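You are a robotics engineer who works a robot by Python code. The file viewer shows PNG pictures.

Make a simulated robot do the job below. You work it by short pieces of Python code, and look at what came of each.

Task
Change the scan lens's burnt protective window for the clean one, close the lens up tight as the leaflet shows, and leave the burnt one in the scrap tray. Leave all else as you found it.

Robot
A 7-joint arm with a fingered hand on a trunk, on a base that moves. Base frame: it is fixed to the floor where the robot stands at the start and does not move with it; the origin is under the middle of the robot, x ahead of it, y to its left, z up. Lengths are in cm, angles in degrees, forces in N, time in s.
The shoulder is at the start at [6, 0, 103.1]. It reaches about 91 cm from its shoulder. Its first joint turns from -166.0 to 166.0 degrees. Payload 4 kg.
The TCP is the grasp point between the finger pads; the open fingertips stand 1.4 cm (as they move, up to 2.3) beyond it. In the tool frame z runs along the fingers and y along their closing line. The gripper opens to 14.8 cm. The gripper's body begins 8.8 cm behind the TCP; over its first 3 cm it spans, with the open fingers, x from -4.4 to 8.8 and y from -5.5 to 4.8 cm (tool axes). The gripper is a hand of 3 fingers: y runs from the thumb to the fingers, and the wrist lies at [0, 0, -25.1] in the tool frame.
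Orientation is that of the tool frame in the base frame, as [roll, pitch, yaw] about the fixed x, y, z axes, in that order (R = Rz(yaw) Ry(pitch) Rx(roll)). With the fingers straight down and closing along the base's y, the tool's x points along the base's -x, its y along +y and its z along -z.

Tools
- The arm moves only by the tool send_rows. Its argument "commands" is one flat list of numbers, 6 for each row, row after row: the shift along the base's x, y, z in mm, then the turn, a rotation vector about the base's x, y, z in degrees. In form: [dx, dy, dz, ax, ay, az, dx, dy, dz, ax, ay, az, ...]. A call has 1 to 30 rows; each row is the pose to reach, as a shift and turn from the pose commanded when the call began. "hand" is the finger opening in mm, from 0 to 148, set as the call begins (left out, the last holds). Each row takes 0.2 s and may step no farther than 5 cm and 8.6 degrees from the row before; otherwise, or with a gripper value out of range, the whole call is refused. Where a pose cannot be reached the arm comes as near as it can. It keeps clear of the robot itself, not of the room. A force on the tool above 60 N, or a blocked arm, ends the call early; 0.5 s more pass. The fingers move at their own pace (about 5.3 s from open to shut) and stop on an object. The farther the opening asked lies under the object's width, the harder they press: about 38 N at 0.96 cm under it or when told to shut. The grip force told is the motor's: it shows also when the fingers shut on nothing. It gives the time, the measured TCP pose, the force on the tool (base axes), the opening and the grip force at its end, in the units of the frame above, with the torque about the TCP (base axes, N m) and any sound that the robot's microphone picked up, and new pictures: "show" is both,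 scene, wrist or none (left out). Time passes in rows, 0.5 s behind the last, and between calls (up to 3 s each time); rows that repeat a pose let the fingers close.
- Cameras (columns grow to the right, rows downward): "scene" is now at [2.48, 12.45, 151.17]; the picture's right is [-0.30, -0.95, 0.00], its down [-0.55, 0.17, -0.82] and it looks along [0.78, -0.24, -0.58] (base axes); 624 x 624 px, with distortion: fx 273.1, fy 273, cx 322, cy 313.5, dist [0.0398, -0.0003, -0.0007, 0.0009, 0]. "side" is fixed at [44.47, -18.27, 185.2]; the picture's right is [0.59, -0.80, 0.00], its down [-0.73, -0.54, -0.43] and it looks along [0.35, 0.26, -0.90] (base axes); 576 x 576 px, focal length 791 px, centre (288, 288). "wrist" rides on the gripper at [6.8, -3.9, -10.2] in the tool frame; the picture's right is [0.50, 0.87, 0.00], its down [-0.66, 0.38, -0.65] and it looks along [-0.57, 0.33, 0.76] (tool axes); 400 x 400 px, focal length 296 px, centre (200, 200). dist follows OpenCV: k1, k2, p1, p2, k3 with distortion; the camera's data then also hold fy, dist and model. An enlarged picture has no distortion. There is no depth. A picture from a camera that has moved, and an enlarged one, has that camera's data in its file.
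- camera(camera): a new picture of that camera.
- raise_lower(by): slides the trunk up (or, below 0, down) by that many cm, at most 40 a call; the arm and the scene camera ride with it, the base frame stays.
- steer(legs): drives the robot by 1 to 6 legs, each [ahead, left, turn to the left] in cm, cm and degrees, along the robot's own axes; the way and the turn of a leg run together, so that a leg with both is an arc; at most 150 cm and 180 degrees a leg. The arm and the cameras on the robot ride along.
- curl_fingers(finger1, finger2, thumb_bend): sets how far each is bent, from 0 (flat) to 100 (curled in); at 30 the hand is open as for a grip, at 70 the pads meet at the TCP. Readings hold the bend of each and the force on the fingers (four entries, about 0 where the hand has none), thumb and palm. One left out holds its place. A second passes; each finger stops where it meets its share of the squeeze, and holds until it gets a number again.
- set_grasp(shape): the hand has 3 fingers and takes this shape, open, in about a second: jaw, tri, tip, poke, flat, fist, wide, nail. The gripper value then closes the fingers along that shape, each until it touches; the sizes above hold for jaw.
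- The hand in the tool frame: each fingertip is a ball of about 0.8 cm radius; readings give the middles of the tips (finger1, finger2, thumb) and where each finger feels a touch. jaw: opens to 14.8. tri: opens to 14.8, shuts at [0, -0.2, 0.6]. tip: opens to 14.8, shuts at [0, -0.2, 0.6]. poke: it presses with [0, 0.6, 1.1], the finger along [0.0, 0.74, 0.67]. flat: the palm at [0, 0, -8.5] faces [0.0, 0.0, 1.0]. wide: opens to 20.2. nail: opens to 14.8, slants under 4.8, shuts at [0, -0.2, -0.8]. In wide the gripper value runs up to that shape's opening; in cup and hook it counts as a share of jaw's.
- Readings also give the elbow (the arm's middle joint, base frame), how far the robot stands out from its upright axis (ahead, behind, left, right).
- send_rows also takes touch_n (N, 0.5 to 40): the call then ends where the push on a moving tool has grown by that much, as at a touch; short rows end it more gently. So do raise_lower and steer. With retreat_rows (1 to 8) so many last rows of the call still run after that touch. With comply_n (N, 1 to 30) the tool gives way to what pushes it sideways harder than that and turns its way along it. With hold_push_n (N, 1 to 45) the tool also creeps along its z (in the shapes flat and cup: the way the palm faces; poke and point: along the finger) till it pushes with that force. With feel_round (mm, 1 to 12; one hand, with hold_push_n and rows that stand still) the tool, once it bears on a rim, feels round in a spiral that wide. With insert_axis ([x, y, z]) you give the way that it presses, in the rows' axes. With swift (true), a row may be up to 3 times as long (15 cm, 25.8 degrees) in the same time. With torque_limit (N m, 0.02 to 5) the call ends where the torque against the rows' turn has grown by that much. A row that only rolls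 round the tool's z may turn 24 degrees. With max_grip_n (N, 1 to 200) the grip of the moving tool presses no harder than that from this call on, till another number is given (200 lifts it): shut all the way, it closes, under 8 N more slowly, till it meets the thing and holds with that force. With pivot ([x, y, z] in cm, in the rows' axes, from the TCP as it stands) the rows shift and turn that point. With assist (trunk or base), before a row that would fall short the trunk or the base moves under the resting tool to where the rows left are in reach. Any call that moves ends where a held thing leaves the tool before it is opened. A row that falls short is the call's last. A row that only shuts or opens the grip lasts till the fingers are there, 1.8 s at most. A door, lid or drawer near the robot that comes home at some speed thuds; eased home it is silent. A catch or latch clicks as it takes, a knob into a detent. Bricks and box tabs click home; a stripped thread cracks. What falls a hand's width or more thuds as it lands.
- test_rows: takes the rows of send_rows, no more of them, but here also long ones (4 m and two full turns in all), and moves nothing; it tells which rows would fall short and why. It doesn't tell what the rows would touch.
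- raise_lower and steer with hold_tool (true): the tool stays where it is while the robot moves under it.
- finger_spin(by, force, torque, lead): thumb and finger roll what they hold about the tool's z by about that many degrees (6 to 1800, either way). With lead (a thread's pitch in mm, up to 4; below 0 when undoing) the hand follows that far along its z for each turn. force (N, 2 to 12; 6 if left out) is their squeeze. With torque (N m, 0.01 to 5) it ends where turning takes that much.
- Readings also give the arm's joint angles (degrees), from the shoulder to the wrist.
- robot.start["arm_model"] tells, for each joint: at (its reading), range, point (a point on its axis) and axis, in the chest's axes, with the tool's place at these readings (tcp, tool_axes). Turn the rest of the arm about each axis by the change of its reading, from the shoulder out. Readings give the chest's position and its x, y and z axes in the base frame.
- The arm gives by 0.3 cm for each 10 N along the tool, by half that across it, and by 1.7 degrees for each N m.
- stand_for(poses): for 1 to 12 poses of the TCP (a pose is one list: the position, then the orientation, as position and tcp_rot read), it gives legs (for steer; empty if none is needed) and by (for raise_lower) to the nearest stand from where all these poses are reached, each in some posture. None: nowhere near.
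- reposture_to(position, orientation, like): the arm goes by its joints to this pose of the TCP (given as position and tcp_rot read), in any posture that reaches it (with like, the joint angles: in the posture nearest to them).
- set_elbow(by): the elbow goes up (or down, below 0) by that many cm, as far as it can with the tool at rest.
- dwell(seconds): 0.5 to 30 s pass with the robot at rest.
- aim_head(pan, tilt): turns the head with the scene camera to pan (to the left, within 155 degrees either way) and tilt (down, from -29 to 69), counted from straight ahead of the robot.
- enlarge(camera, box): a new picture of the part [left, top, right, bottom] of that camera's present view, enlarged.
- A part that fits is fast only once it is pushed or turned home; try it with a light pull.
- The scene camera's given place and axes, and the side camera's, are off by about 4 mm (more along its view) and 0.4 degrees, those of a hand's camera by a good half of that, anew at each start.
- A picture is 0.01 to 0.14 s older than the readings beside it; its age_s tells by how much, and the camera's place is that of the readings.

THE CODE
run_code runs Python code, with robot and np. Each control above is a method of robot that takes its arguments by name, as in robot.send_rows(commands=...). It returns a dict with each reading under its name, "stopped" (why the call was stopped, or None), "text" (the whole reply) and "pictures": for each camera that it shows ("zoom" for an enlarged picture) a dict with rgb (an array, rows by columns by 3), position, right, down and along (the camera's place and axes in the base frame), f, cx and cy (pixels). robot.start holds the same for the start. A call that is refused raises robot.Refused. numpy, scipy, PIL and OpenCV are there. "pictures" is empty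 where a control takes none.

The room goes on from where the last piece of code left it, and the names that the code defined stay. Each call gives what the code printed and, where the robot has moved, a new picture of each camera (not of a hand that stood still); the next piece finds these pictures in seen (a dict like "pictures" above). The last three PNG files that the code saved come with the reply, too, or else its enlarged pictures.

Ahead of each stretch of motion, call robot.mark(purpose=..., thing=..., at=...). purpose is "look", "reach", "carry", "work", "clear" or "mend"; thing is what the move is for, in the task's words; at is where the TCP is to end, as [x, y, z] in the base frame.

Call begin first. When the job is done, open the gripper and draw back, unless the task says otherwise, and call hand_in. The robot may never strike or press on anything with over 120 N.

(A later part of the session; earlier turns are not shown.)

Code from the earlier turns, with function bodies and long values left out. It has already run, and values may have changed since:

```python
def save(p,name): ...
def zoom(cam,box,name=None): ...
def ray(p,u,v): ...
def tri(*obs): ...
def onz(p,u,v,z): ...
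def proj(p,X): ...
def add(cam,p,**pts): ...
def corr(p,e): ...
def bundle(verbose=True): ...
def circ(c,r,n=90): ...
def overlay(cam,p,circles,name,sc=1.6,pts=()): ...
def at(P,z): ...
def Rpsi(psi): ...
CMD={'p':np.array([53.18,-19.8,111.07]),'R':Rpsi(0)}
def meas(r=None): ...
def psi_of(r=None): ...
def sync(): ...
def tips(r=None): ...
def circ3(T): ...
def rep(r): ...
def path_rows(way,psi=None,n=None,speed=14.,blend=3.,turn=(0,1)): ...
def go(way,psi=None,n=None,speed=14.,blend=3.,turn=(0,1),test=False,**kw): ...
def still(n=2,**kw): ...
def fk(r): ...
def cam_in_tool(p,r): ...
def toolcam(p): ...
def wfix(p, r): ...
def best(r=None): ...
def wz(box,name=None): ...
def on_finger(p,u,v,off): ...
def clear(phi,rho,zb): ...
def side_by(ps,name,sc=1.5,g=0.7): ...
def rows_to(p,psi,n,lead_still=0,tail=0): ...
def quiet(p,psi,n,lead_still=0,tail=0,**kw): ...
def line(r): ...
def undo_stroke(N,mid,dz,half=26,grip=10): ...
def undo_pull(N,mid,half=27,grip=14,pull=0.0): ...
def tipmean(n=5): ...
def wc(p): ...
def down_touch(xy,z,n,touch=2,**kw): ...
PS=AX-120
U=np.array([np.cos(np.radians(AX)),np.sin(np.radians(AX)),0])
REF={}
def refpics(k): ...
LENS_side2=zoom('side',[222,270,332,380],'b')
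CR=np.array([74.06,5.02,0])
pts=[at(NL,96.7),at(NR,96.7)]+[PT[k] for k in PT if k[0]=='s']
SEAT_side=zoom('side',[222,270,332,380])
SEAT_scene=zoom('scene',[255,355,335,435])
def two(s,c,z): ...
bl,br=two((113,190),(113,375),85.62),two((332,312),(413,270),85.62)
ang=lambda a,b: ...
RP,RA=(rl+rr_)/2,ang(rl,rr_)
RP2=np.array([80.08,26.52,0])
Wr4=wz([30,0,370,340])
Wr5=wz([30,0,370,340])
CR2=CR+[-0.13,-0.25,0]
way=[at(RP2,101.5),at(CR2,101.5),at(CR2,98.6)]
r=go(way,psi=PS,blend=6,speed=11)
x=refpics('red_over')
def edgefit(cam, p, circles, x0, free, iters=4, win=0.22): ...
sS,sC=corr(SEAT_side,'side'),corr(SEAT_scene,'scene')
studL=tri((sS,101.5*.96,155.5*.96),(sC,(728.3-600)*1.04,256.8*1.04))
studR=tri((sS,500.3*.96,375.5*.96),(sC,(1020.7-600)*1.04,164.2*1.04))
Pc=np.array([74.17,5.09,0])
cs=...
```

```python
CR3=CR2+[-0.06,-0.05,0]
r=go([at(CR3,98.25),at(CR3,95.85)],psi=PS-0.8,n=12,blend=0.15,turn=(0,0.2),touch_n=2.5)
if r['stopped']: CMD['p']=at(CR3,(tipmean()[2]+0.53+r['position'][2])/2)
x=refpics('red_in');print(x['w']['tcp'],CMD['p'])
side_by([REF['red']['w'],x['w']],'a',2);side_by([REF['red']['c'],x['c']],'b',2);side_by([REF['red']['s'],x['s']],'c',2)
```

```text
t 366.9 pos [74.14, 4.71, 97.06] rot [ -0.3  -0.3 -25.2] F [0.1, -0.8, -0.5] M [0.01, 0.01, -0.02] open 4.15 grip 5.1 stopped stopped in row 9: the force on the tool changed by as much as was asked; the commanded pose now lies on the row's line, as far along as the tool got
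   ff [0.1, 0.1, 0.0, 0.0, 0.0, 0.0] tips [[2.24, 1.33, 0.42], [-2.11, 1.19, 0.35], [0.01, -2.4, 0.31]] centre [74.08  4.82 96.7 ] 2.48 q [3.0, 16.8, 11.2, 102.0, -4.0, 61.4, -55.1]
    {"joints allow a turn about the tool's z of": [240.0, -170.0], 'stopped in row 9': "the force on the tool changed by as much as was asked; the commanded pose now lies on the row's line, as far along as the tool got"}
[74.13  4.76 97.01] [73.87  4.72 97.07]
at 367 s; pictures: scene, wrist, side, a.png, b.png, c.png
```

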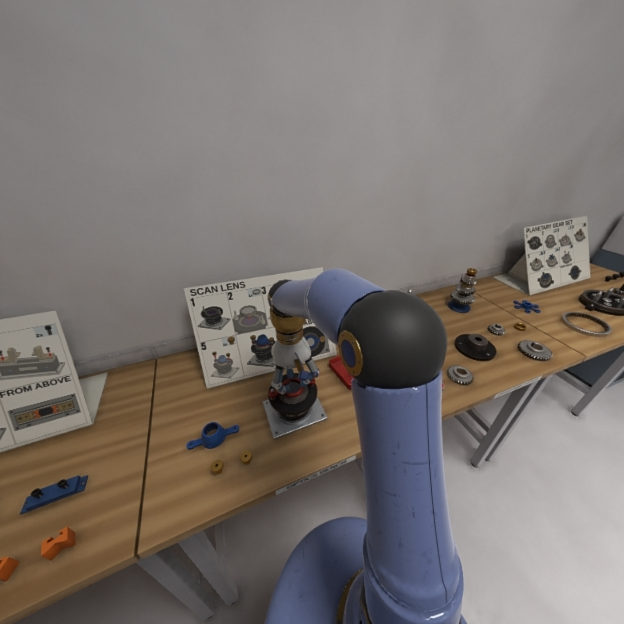

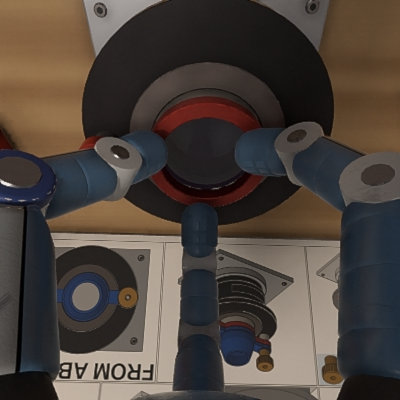

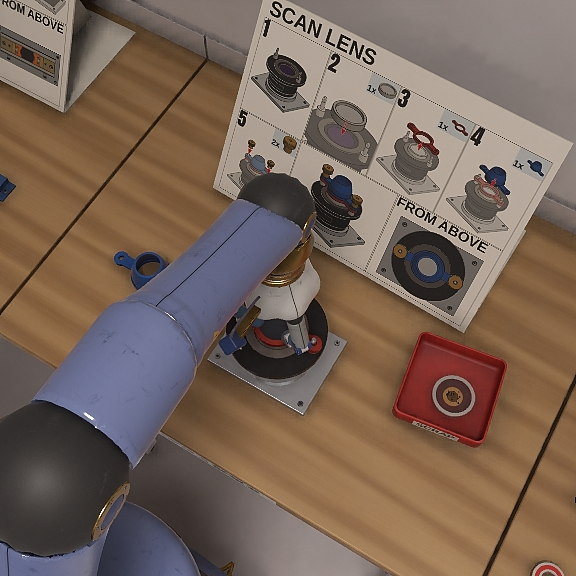

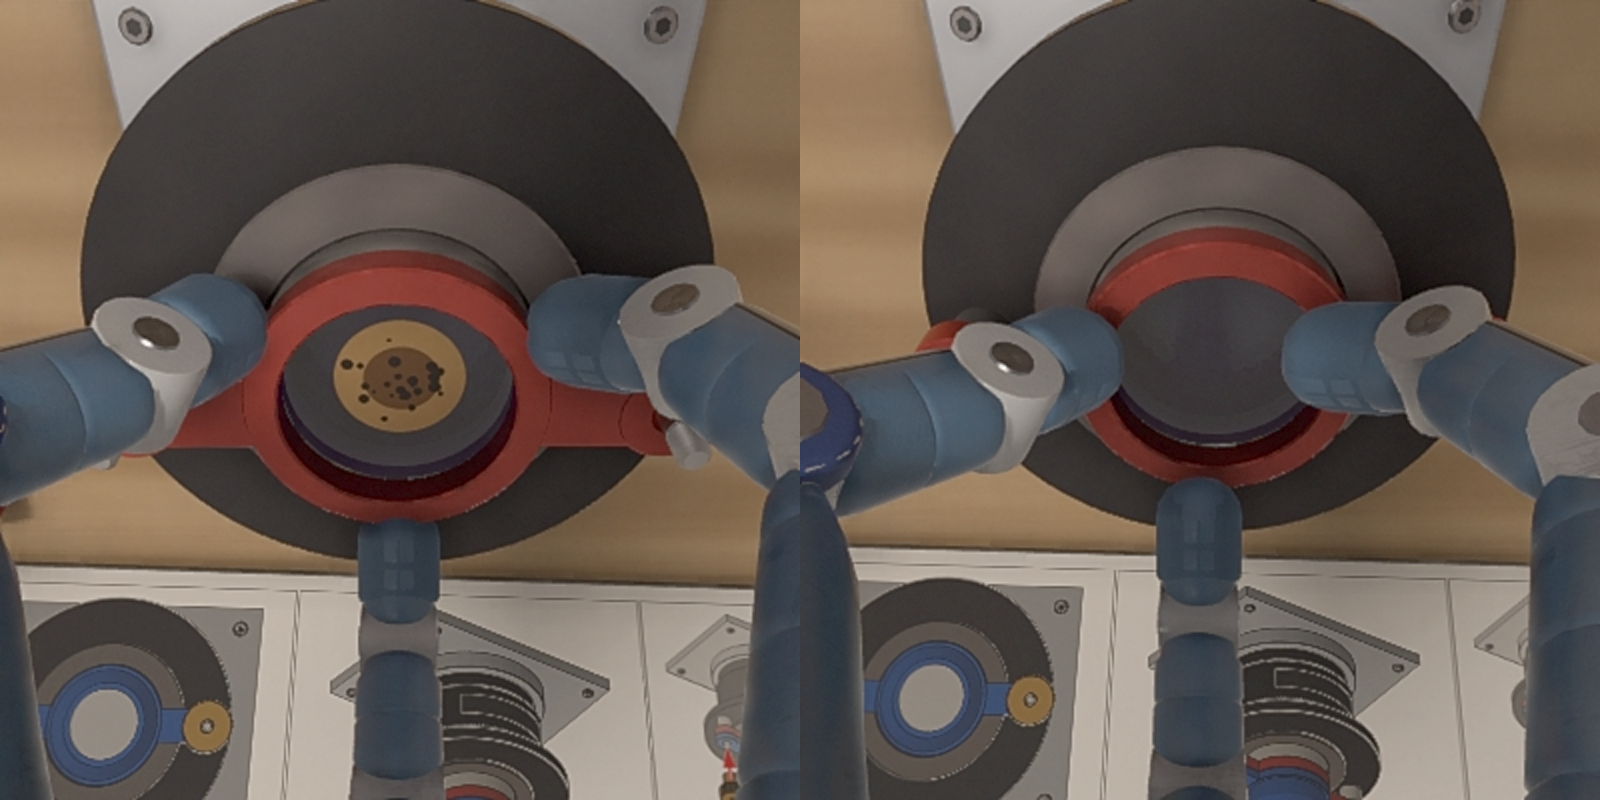

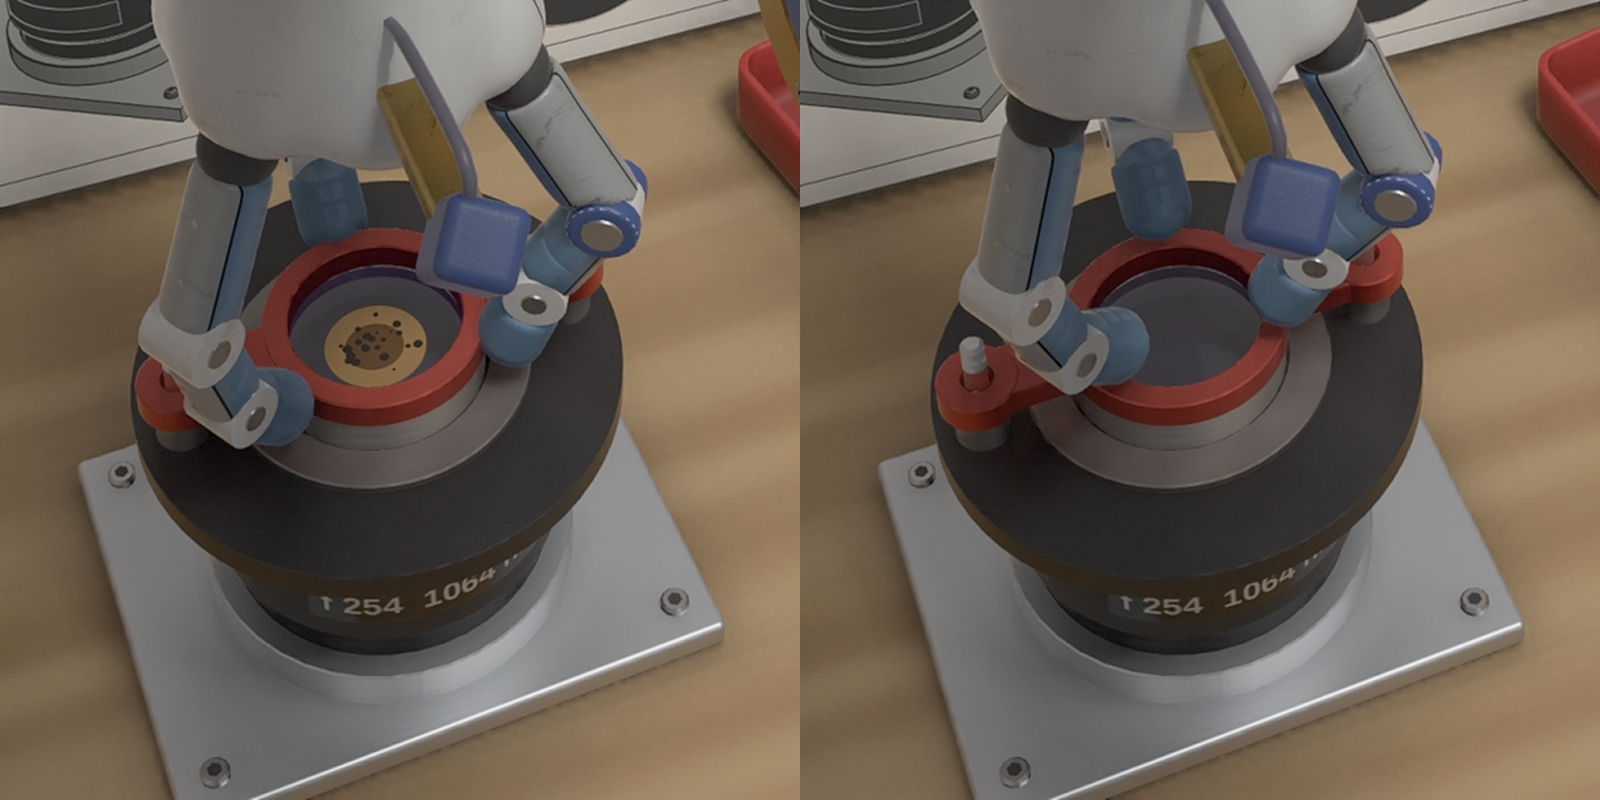

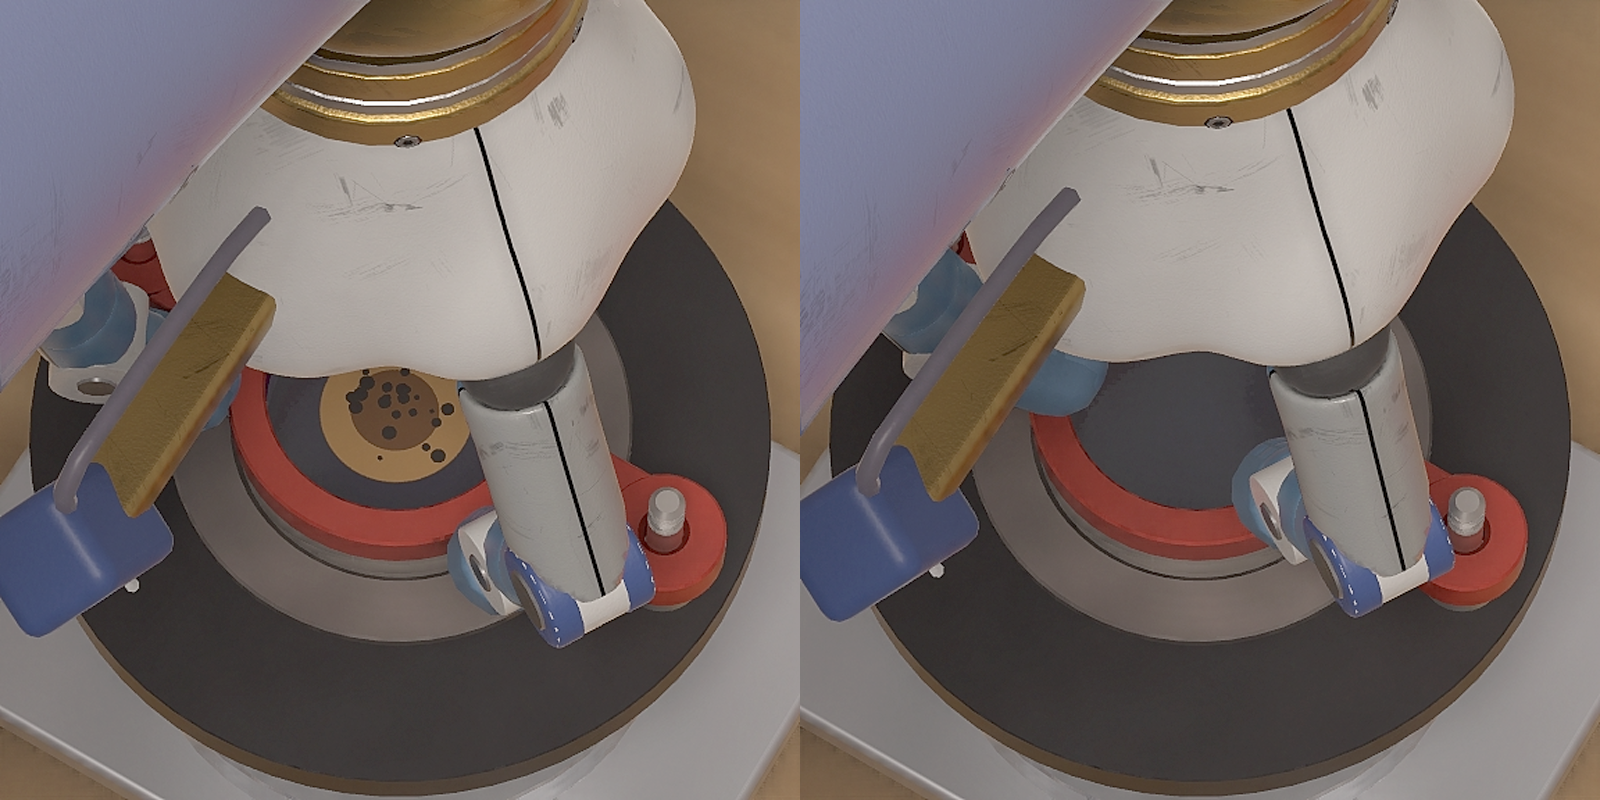

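```python
print(tipmean(),CMD['p'])
CMD['p']=np.array([74.0,4.73,97.03])
BP2=np.array([72.7,26.1,0])
robot.mark(purpose='reach',thing='blue nozzle',at=list(at(BP2,86.92)))
way=[at(CMD['p'],101.5),at(BP2,101.5),at(BP2,88.8)]
go(way,psi=PS,blend=5,hand=65,max_grip_n=12)
W11=wz([30,0,370,340])
overlay('wrist',W11,[(at(BP2,88.63),1.93),(at(BP2,85.04),2.88),(bl,0.41),(br,0.41)],'a',2.5);print(W11['tcp'])
s=zoom('side',[222,270,332,380]);side_by([LENS_side2,s],'b',1.5)
```

```text
[73.87  4.73 96.56] [73.87  4.72 97.07]
t 370.4 pos [72.63, 26.08, 88.5] rot [ -0.2  -0.2 -24.3] F [0.1, 0.1, 0.6] M [0.0, 0.03, 0.0] open 6.43 grip 0.1 stopped None
   ff [0.0, 0.0, 0.1, 0.0, 0.1, 0.0] tips [[3.53, 1.99, 0.55], [-3.43, 1.99, 0.57], [0.01, -4.1, 0.69]] centre [72.56 26.04 87.9 ] 4.04 q [-19.8, 32.7, 16.8, 94.4, -11.2, 54.7, -25.0]
    {"joints allow a turn about the tool's z of": [250.0, -180.0]}
[72.64 26.06 88.62]
at 370 s; pictures: scene, wrist, side, a.png, b.png
```

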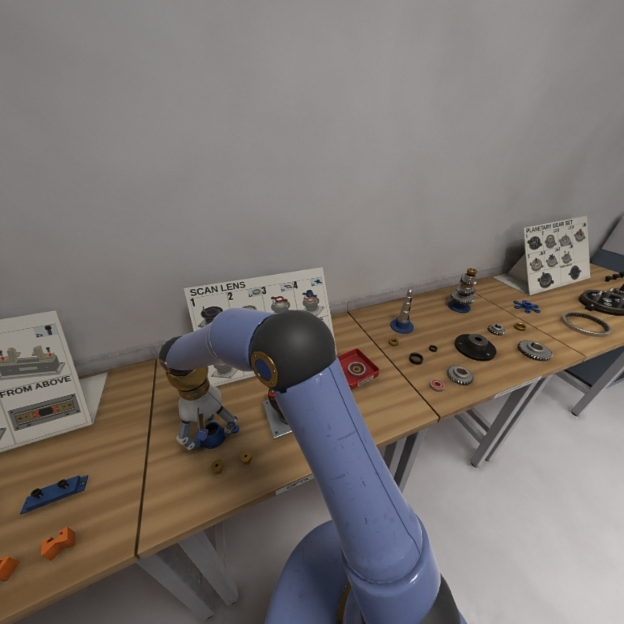

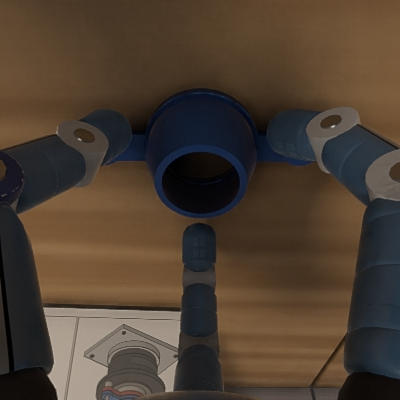

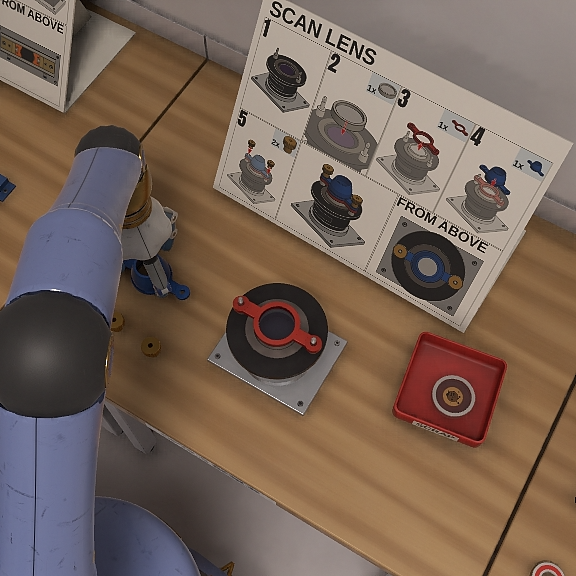

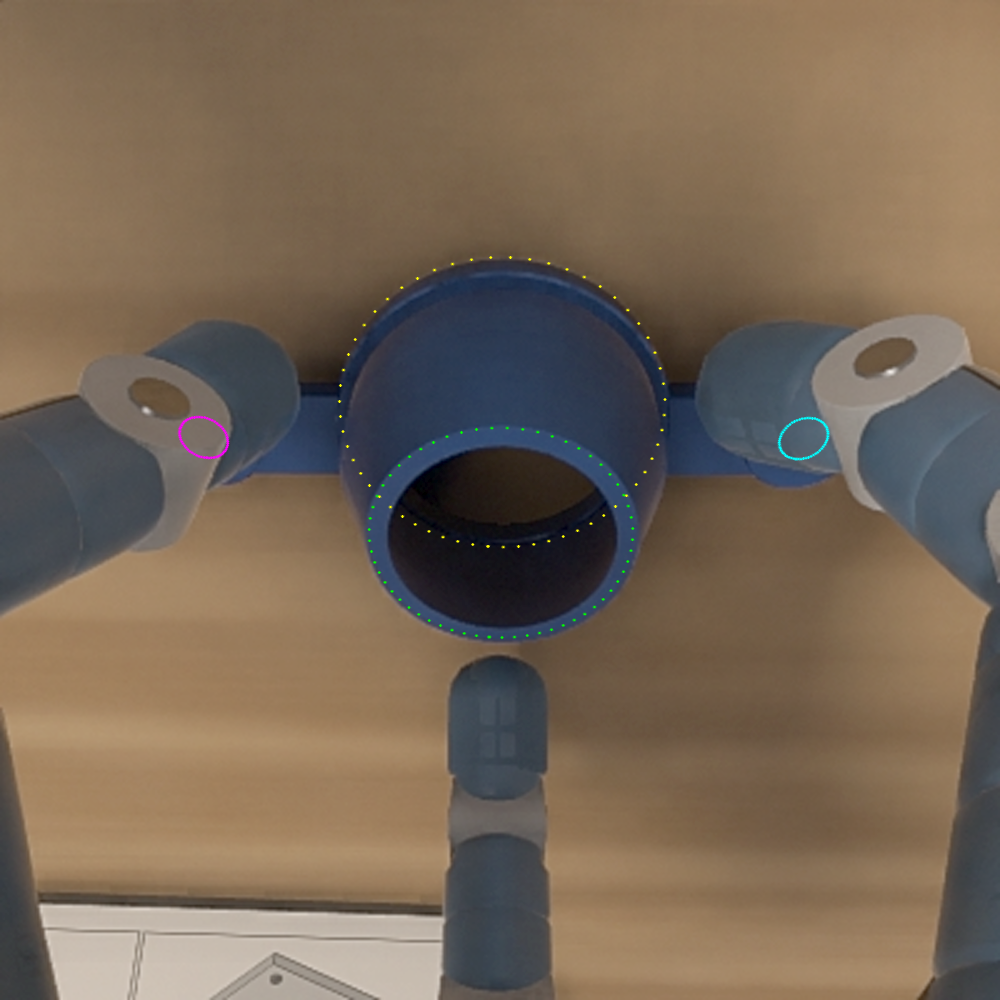

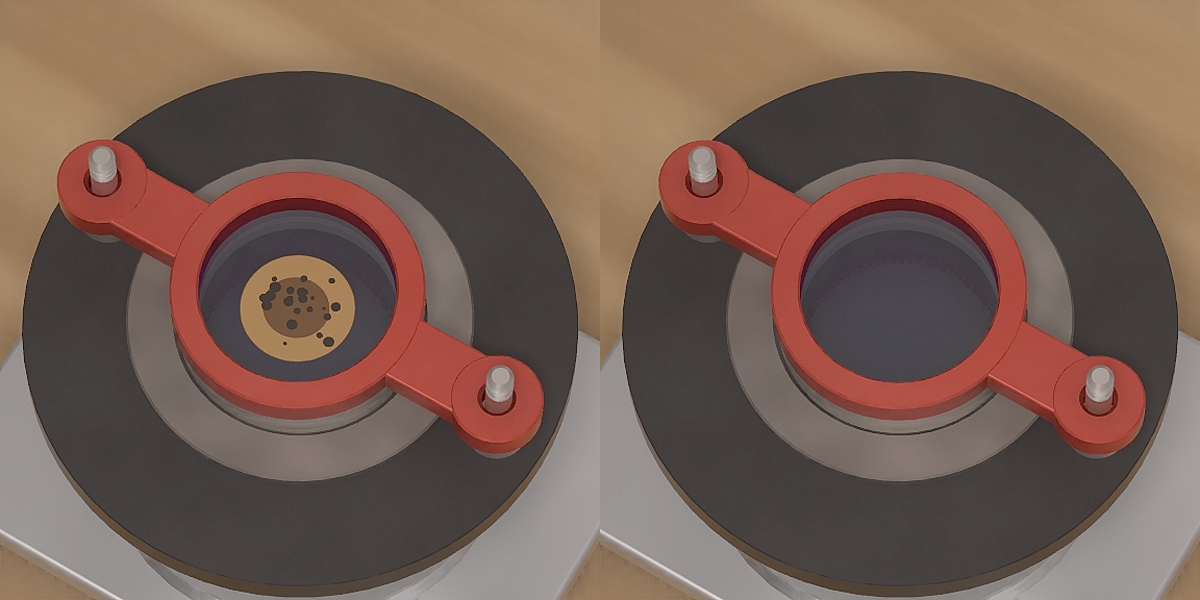

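```python
print(tipmean())
CMD['p']=CMD['p']+[-0.12,0,0.03]
go([at(BP2,86.95)],n=3,hand=61)
r=robot.send_rows(commands=[0]*12,hand=40,max_grip_n=12);rep(r)
Wn=wz([30,0,370,340]);side_by([REF['blue_up']['w'],Wn],'a',2)
```

```text
[72.57 26.02 88.13]
t 371.5 pos [72.89, 26.02, 86.9] rot [ -0.1  -0.2 -24.3] F [0.5, 0.2, 0.2] M [-0.01, 0.01, -0.02] open 5.98 grip 0.2 stopped None
   ff [0.1, 0.1, 0.0, 0.0, 0.0, 0.0] tips [[3.35, 1.92, 0.65], [-3.32, 1.9, 0.63], [-0.05, -3.88, 0.55]] centre [72.86 26.   86.29] 3.86 q [-20.0, 34.5, 16.4, 94.8, -11.8, 52.5, -24.7]
    {"joints allow a turn about the tool's z of": [250.0, -180.0]}
t 372.6 pos [72.87, 26.05, 86.88] rot [ -0.1  -0.2 -24.3] F [-0.5, 0.2, 0.1] M [0.01, 0.02, -0.01] open 4.73 grip 11.9 stopped None
   ff [11.6, 10.3, 0.0, 0.0, 10.9, 0.1] tips [[2.7, 1.57, 0.67], [-2.71, 1.58, 0.67], [0.07, -3.25, 0.61]] centre [72.85 25.97 86.23] 3.17 q [-20.0, 34.5, 16.4, 94.8, -11.8, 52.4, -24.7]
    {'mean force': [-0.15, 0.08, 0.07], 'touch': [[2.26, 1.29, 0.64], [-2.34, 1.26, 0.71], [-0.03, -2.68, 0.56]], "joints allow a turn about the tool's z of": [250.0, -180.0]}
at 373 s; pictures: scene, wrist, side, a.png
```

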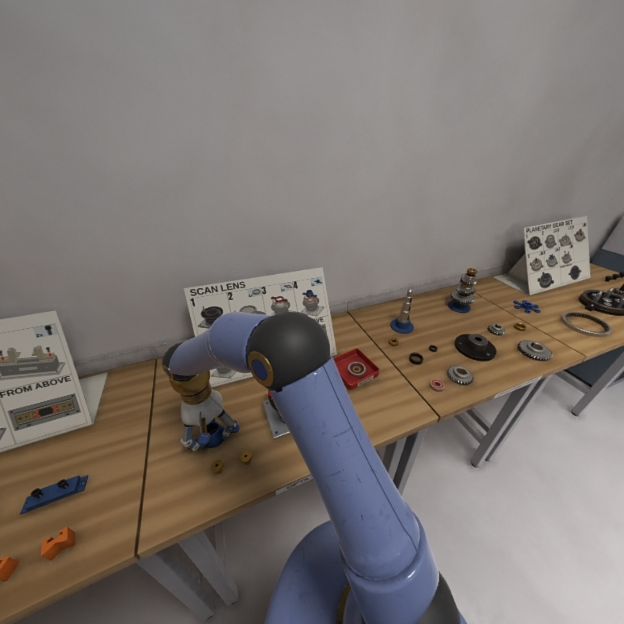

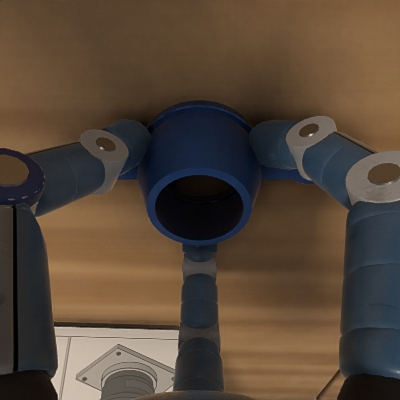

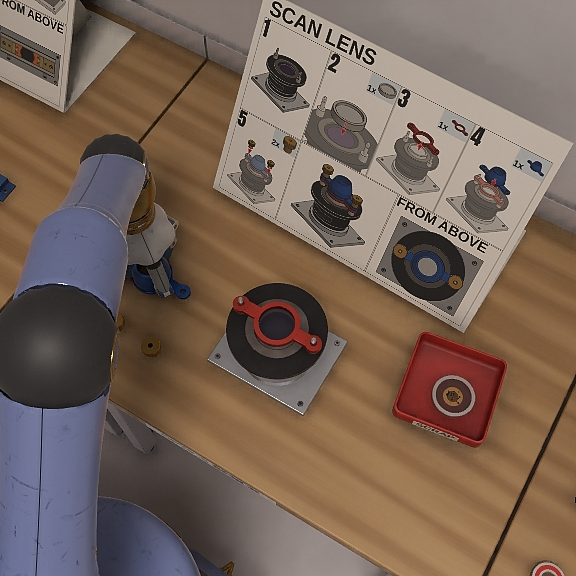

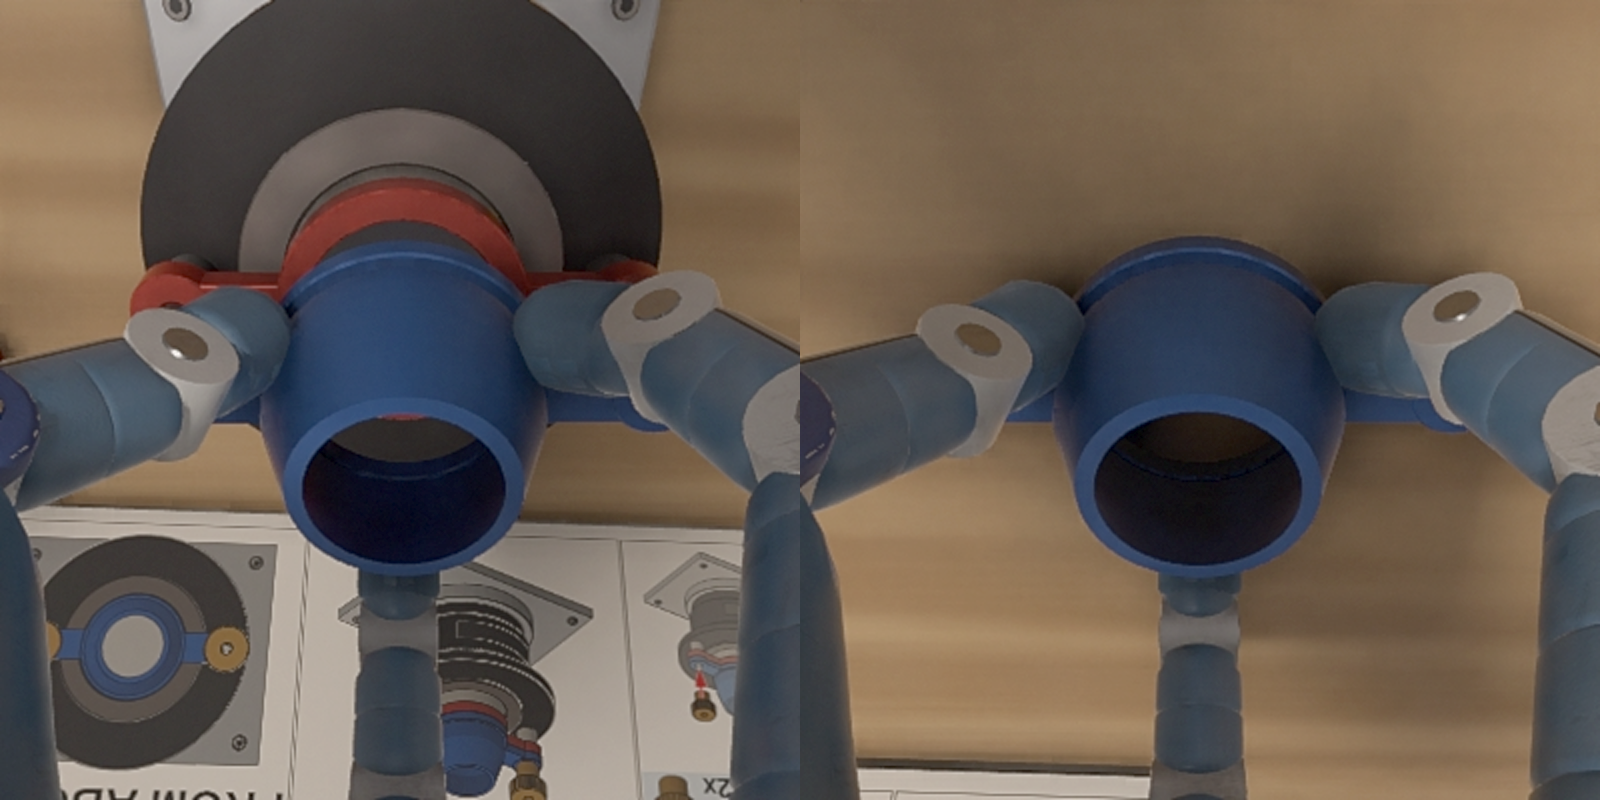

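```python
CB2=np.array([74.08,5.08,0])
robot.mark(purpose='carry',thing='blue nozzle, onto the studs',at=list(at(CB2,97.25)))
way=[at(BP2,102.5),at(CB2,102.5),at(CB2,99.1)]
r=go(way,psi=PS,blend=6)
x=refpics('blue_over');print(x['w']['tcp'])
Pc=np.array([74.115,5.035,0]);zb=x['w']['tcp'][2]-1.85
cs=[(at(Pc,zb+3.6),1.97),(at(Pc,zb),2.87),(at(Pc+5.2*U,zb+.58),.45),(at(Pc-5.2*U,zb+.58),.45),(at(Pc+5.2*U,zb+.58),1.05),(at(Pc-5.2*U,zb+.58),1.05)]
overlay('scene',x['c'],cs,'b',1.6,pts=pts);overlay('side',x['s'],cs,'c',1.7,pts=pts);overlay('wrist',x['w'],cs,'a',2.5,pts=pts)
```

```text
t 376.2 pos [74.15, 5.06, 99.12] rot [ -0.1  -0.2 -24.3] F [0.0, 0.7, -0.9] M [0.01, 0.02, 0.04] open 4.73 grip 11.7 stopped None
   ff [12.1, 9.6, 0.0, 0.0, 11.2, 0.1] tips [[2.82, 1.66, 0.65], [-2.57, 1.6, 0.53], [0.07, -3.25, 0.61]] centre [73.99  5.06 98.52] 3.18 q [3.1, 15.9, 12.0, 99.5, -3.8, 65.0, -55.7]
    {'touch': [[2.34, 1.27, 0.65], [-2.22, 1.32, 0.5], [-0.13, -2.73, 0.54]], "joints allow a turn about the tool's z of": [240.0, -120.0]}
[74.16  5.13 99.08]
at 376 s; pictures: scene, wrist, side, b.png, c.png, a.png
```

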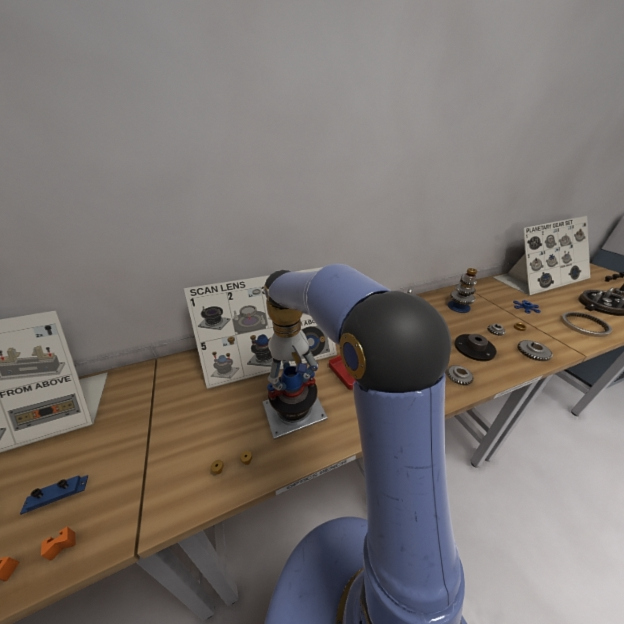

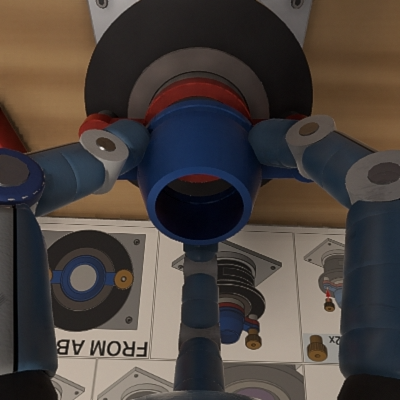

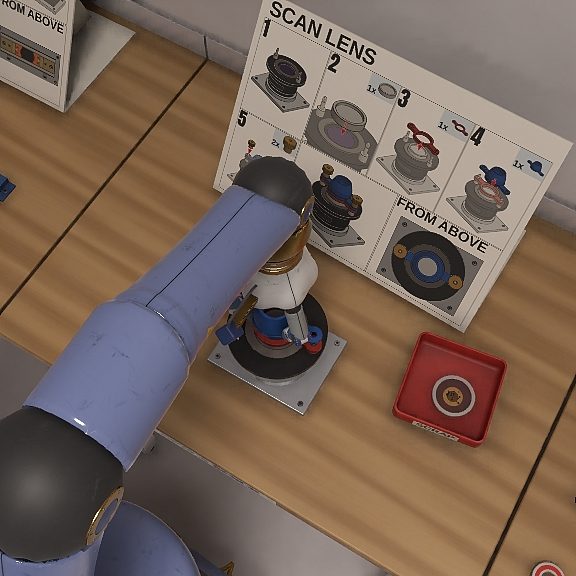

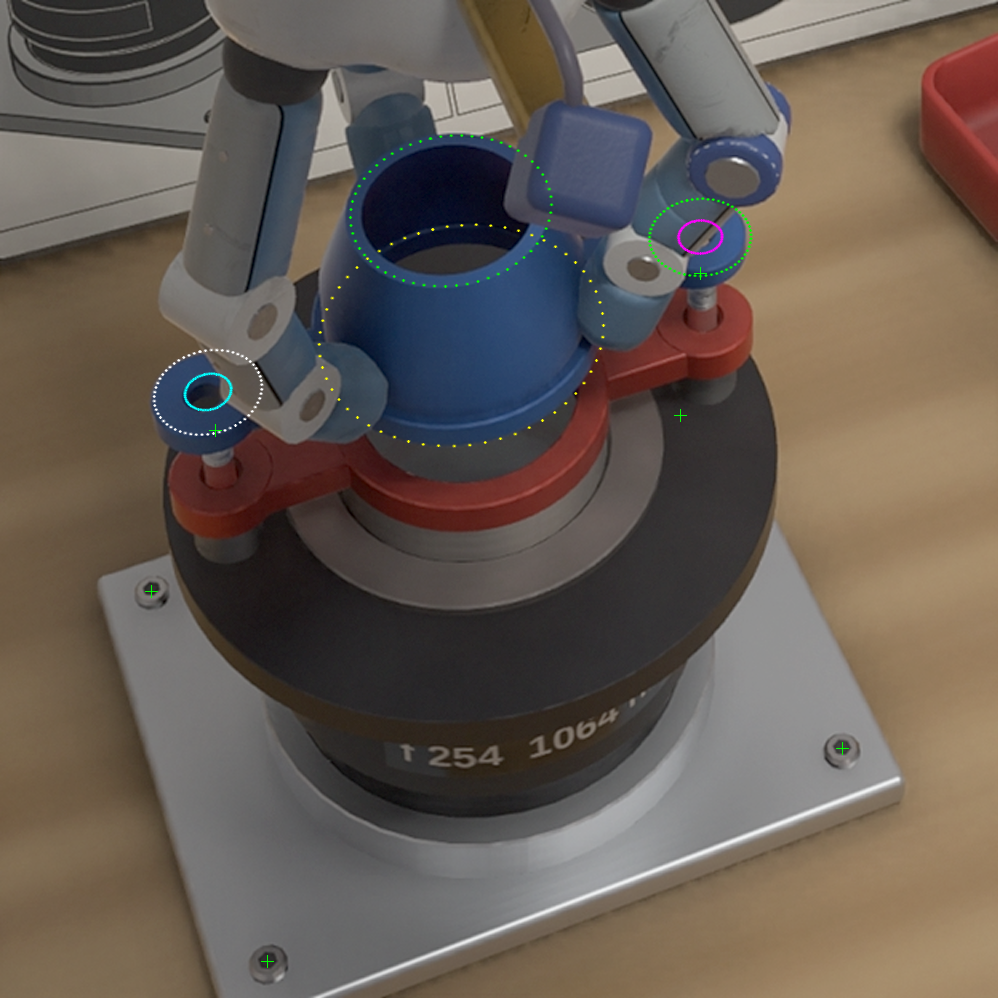

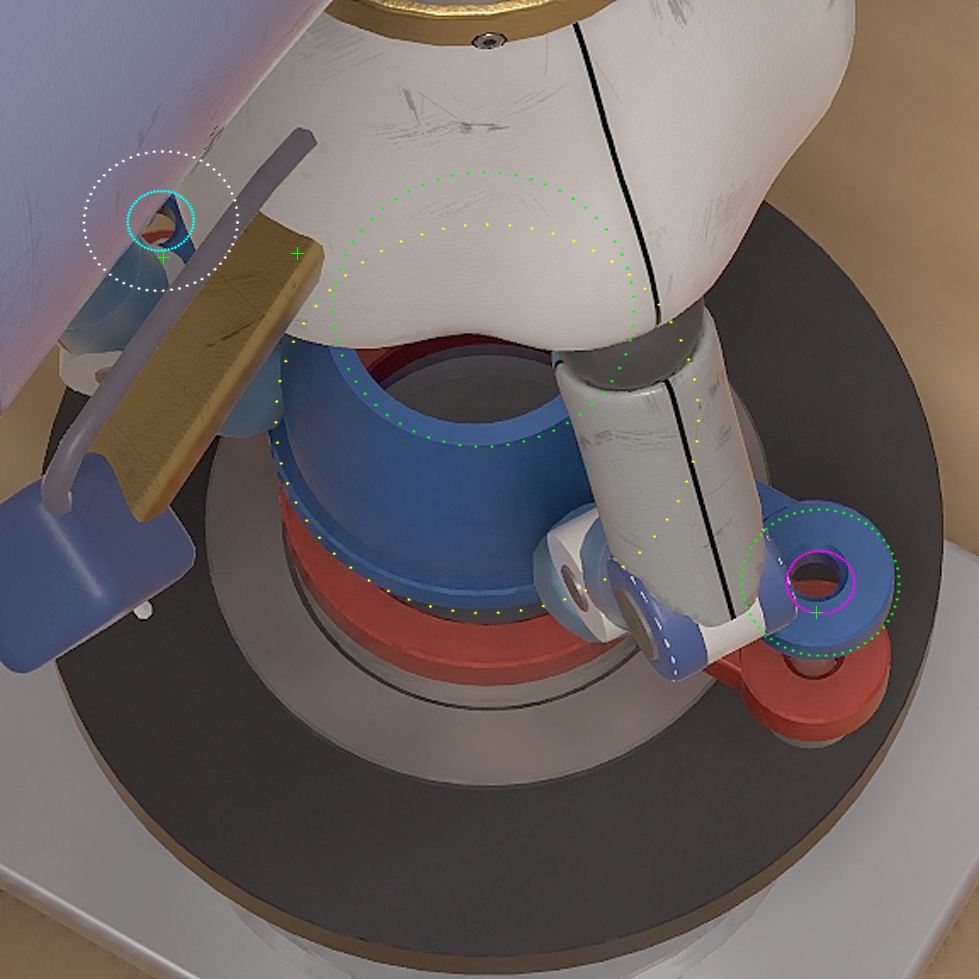

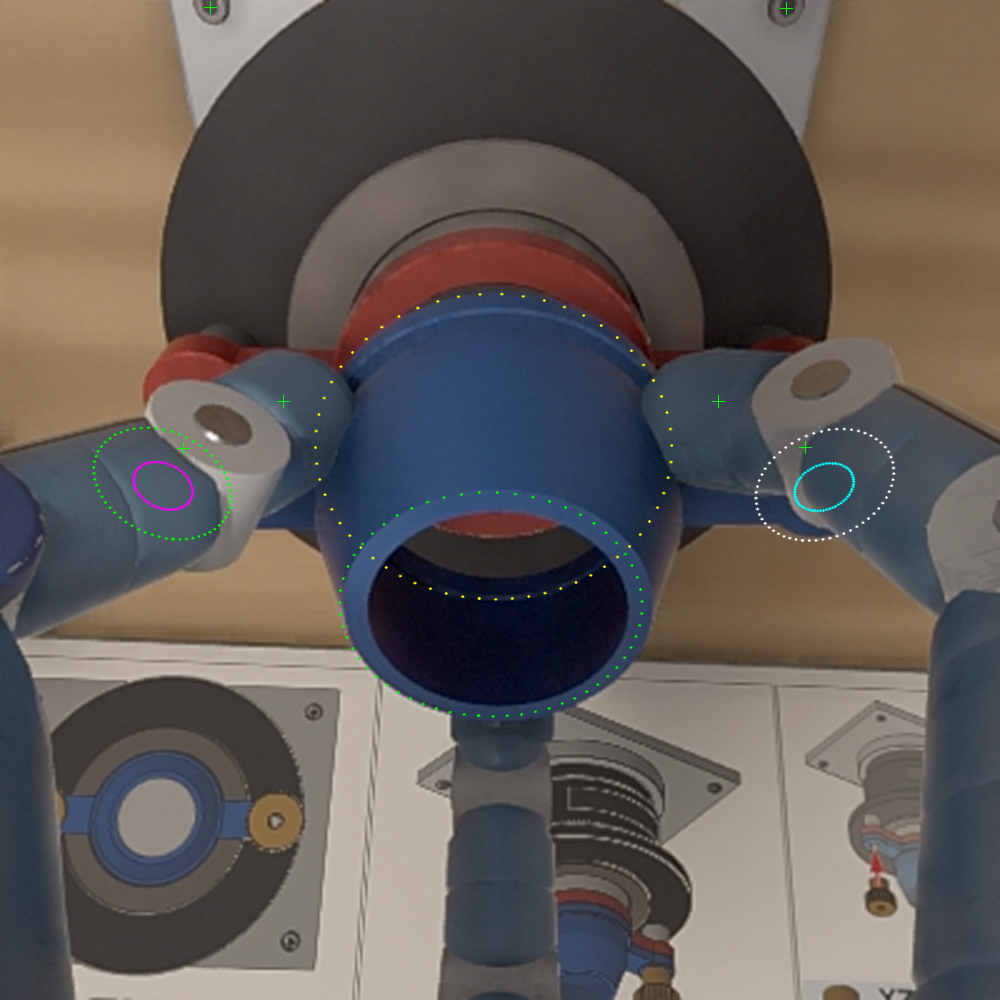

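```python
CB3=CB2+[0.0,-0.07,0]
r=go([at(CB3,98.8),at(CB3,96.95)],psi=PS-0.6,n=10,blend=0.15,turn=(0,0.2),touch_n=4)
if r['stopped']: CMD['p']=at(CB3,(tipmean()[2]+0.53+r['position'][2])/2)
x=refpics('blue_in');print(x['w']['tcp'],CMD['p'])
side_by([REF['blue']['w'],x['w']],'a',2);side_by([REF['blue']['c'],x['c']],'b',2);side_by([REF['blue']['s'],x['s']],'c',2)
```

```text
t 378.8 pos [74.14, 4.96, 97.28] rot [ -0.2   0.1 -24.9] F [0.0, 0.9, 0.9] M [0.06, 0.04, 0.01] open 4.73 grip 12.0 stopped stopped in row 10: the force on the tool changed by as much as was asked; the commanded pose now lies on the row's line, as far along as the tool got
   ff [13.8, 11.3, 0.0, 0.1, 11.2, 0.1] tips [[2.76, 1.48, 0.6], [-2.7, 1.65, 0.55], [0.02, -3.11, 0.53]] centre [74.17  4.97 96.72] 3.14 q [3.2, 17.1, 11.8, 101.5, -4.0, 61.9, -55.2]
    {'touch': [[2.24, 1.4, 0.76], [-2.11, 1.43, 0.62], [0.05, -2.59, 0.66]], "joints allow a turn about the tool's z of": [240.0, -170.0], 'stopped in row 10': "the force on the tool changed by as much as was asked; the commanded pose now lies on the row's line, as far along as the tool got"}
[74.15  4.98 97.18] [74.08  5.01 97.18]
at 379 s; pictures: scene, wrist, side, a.png, b.png, c.png
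```

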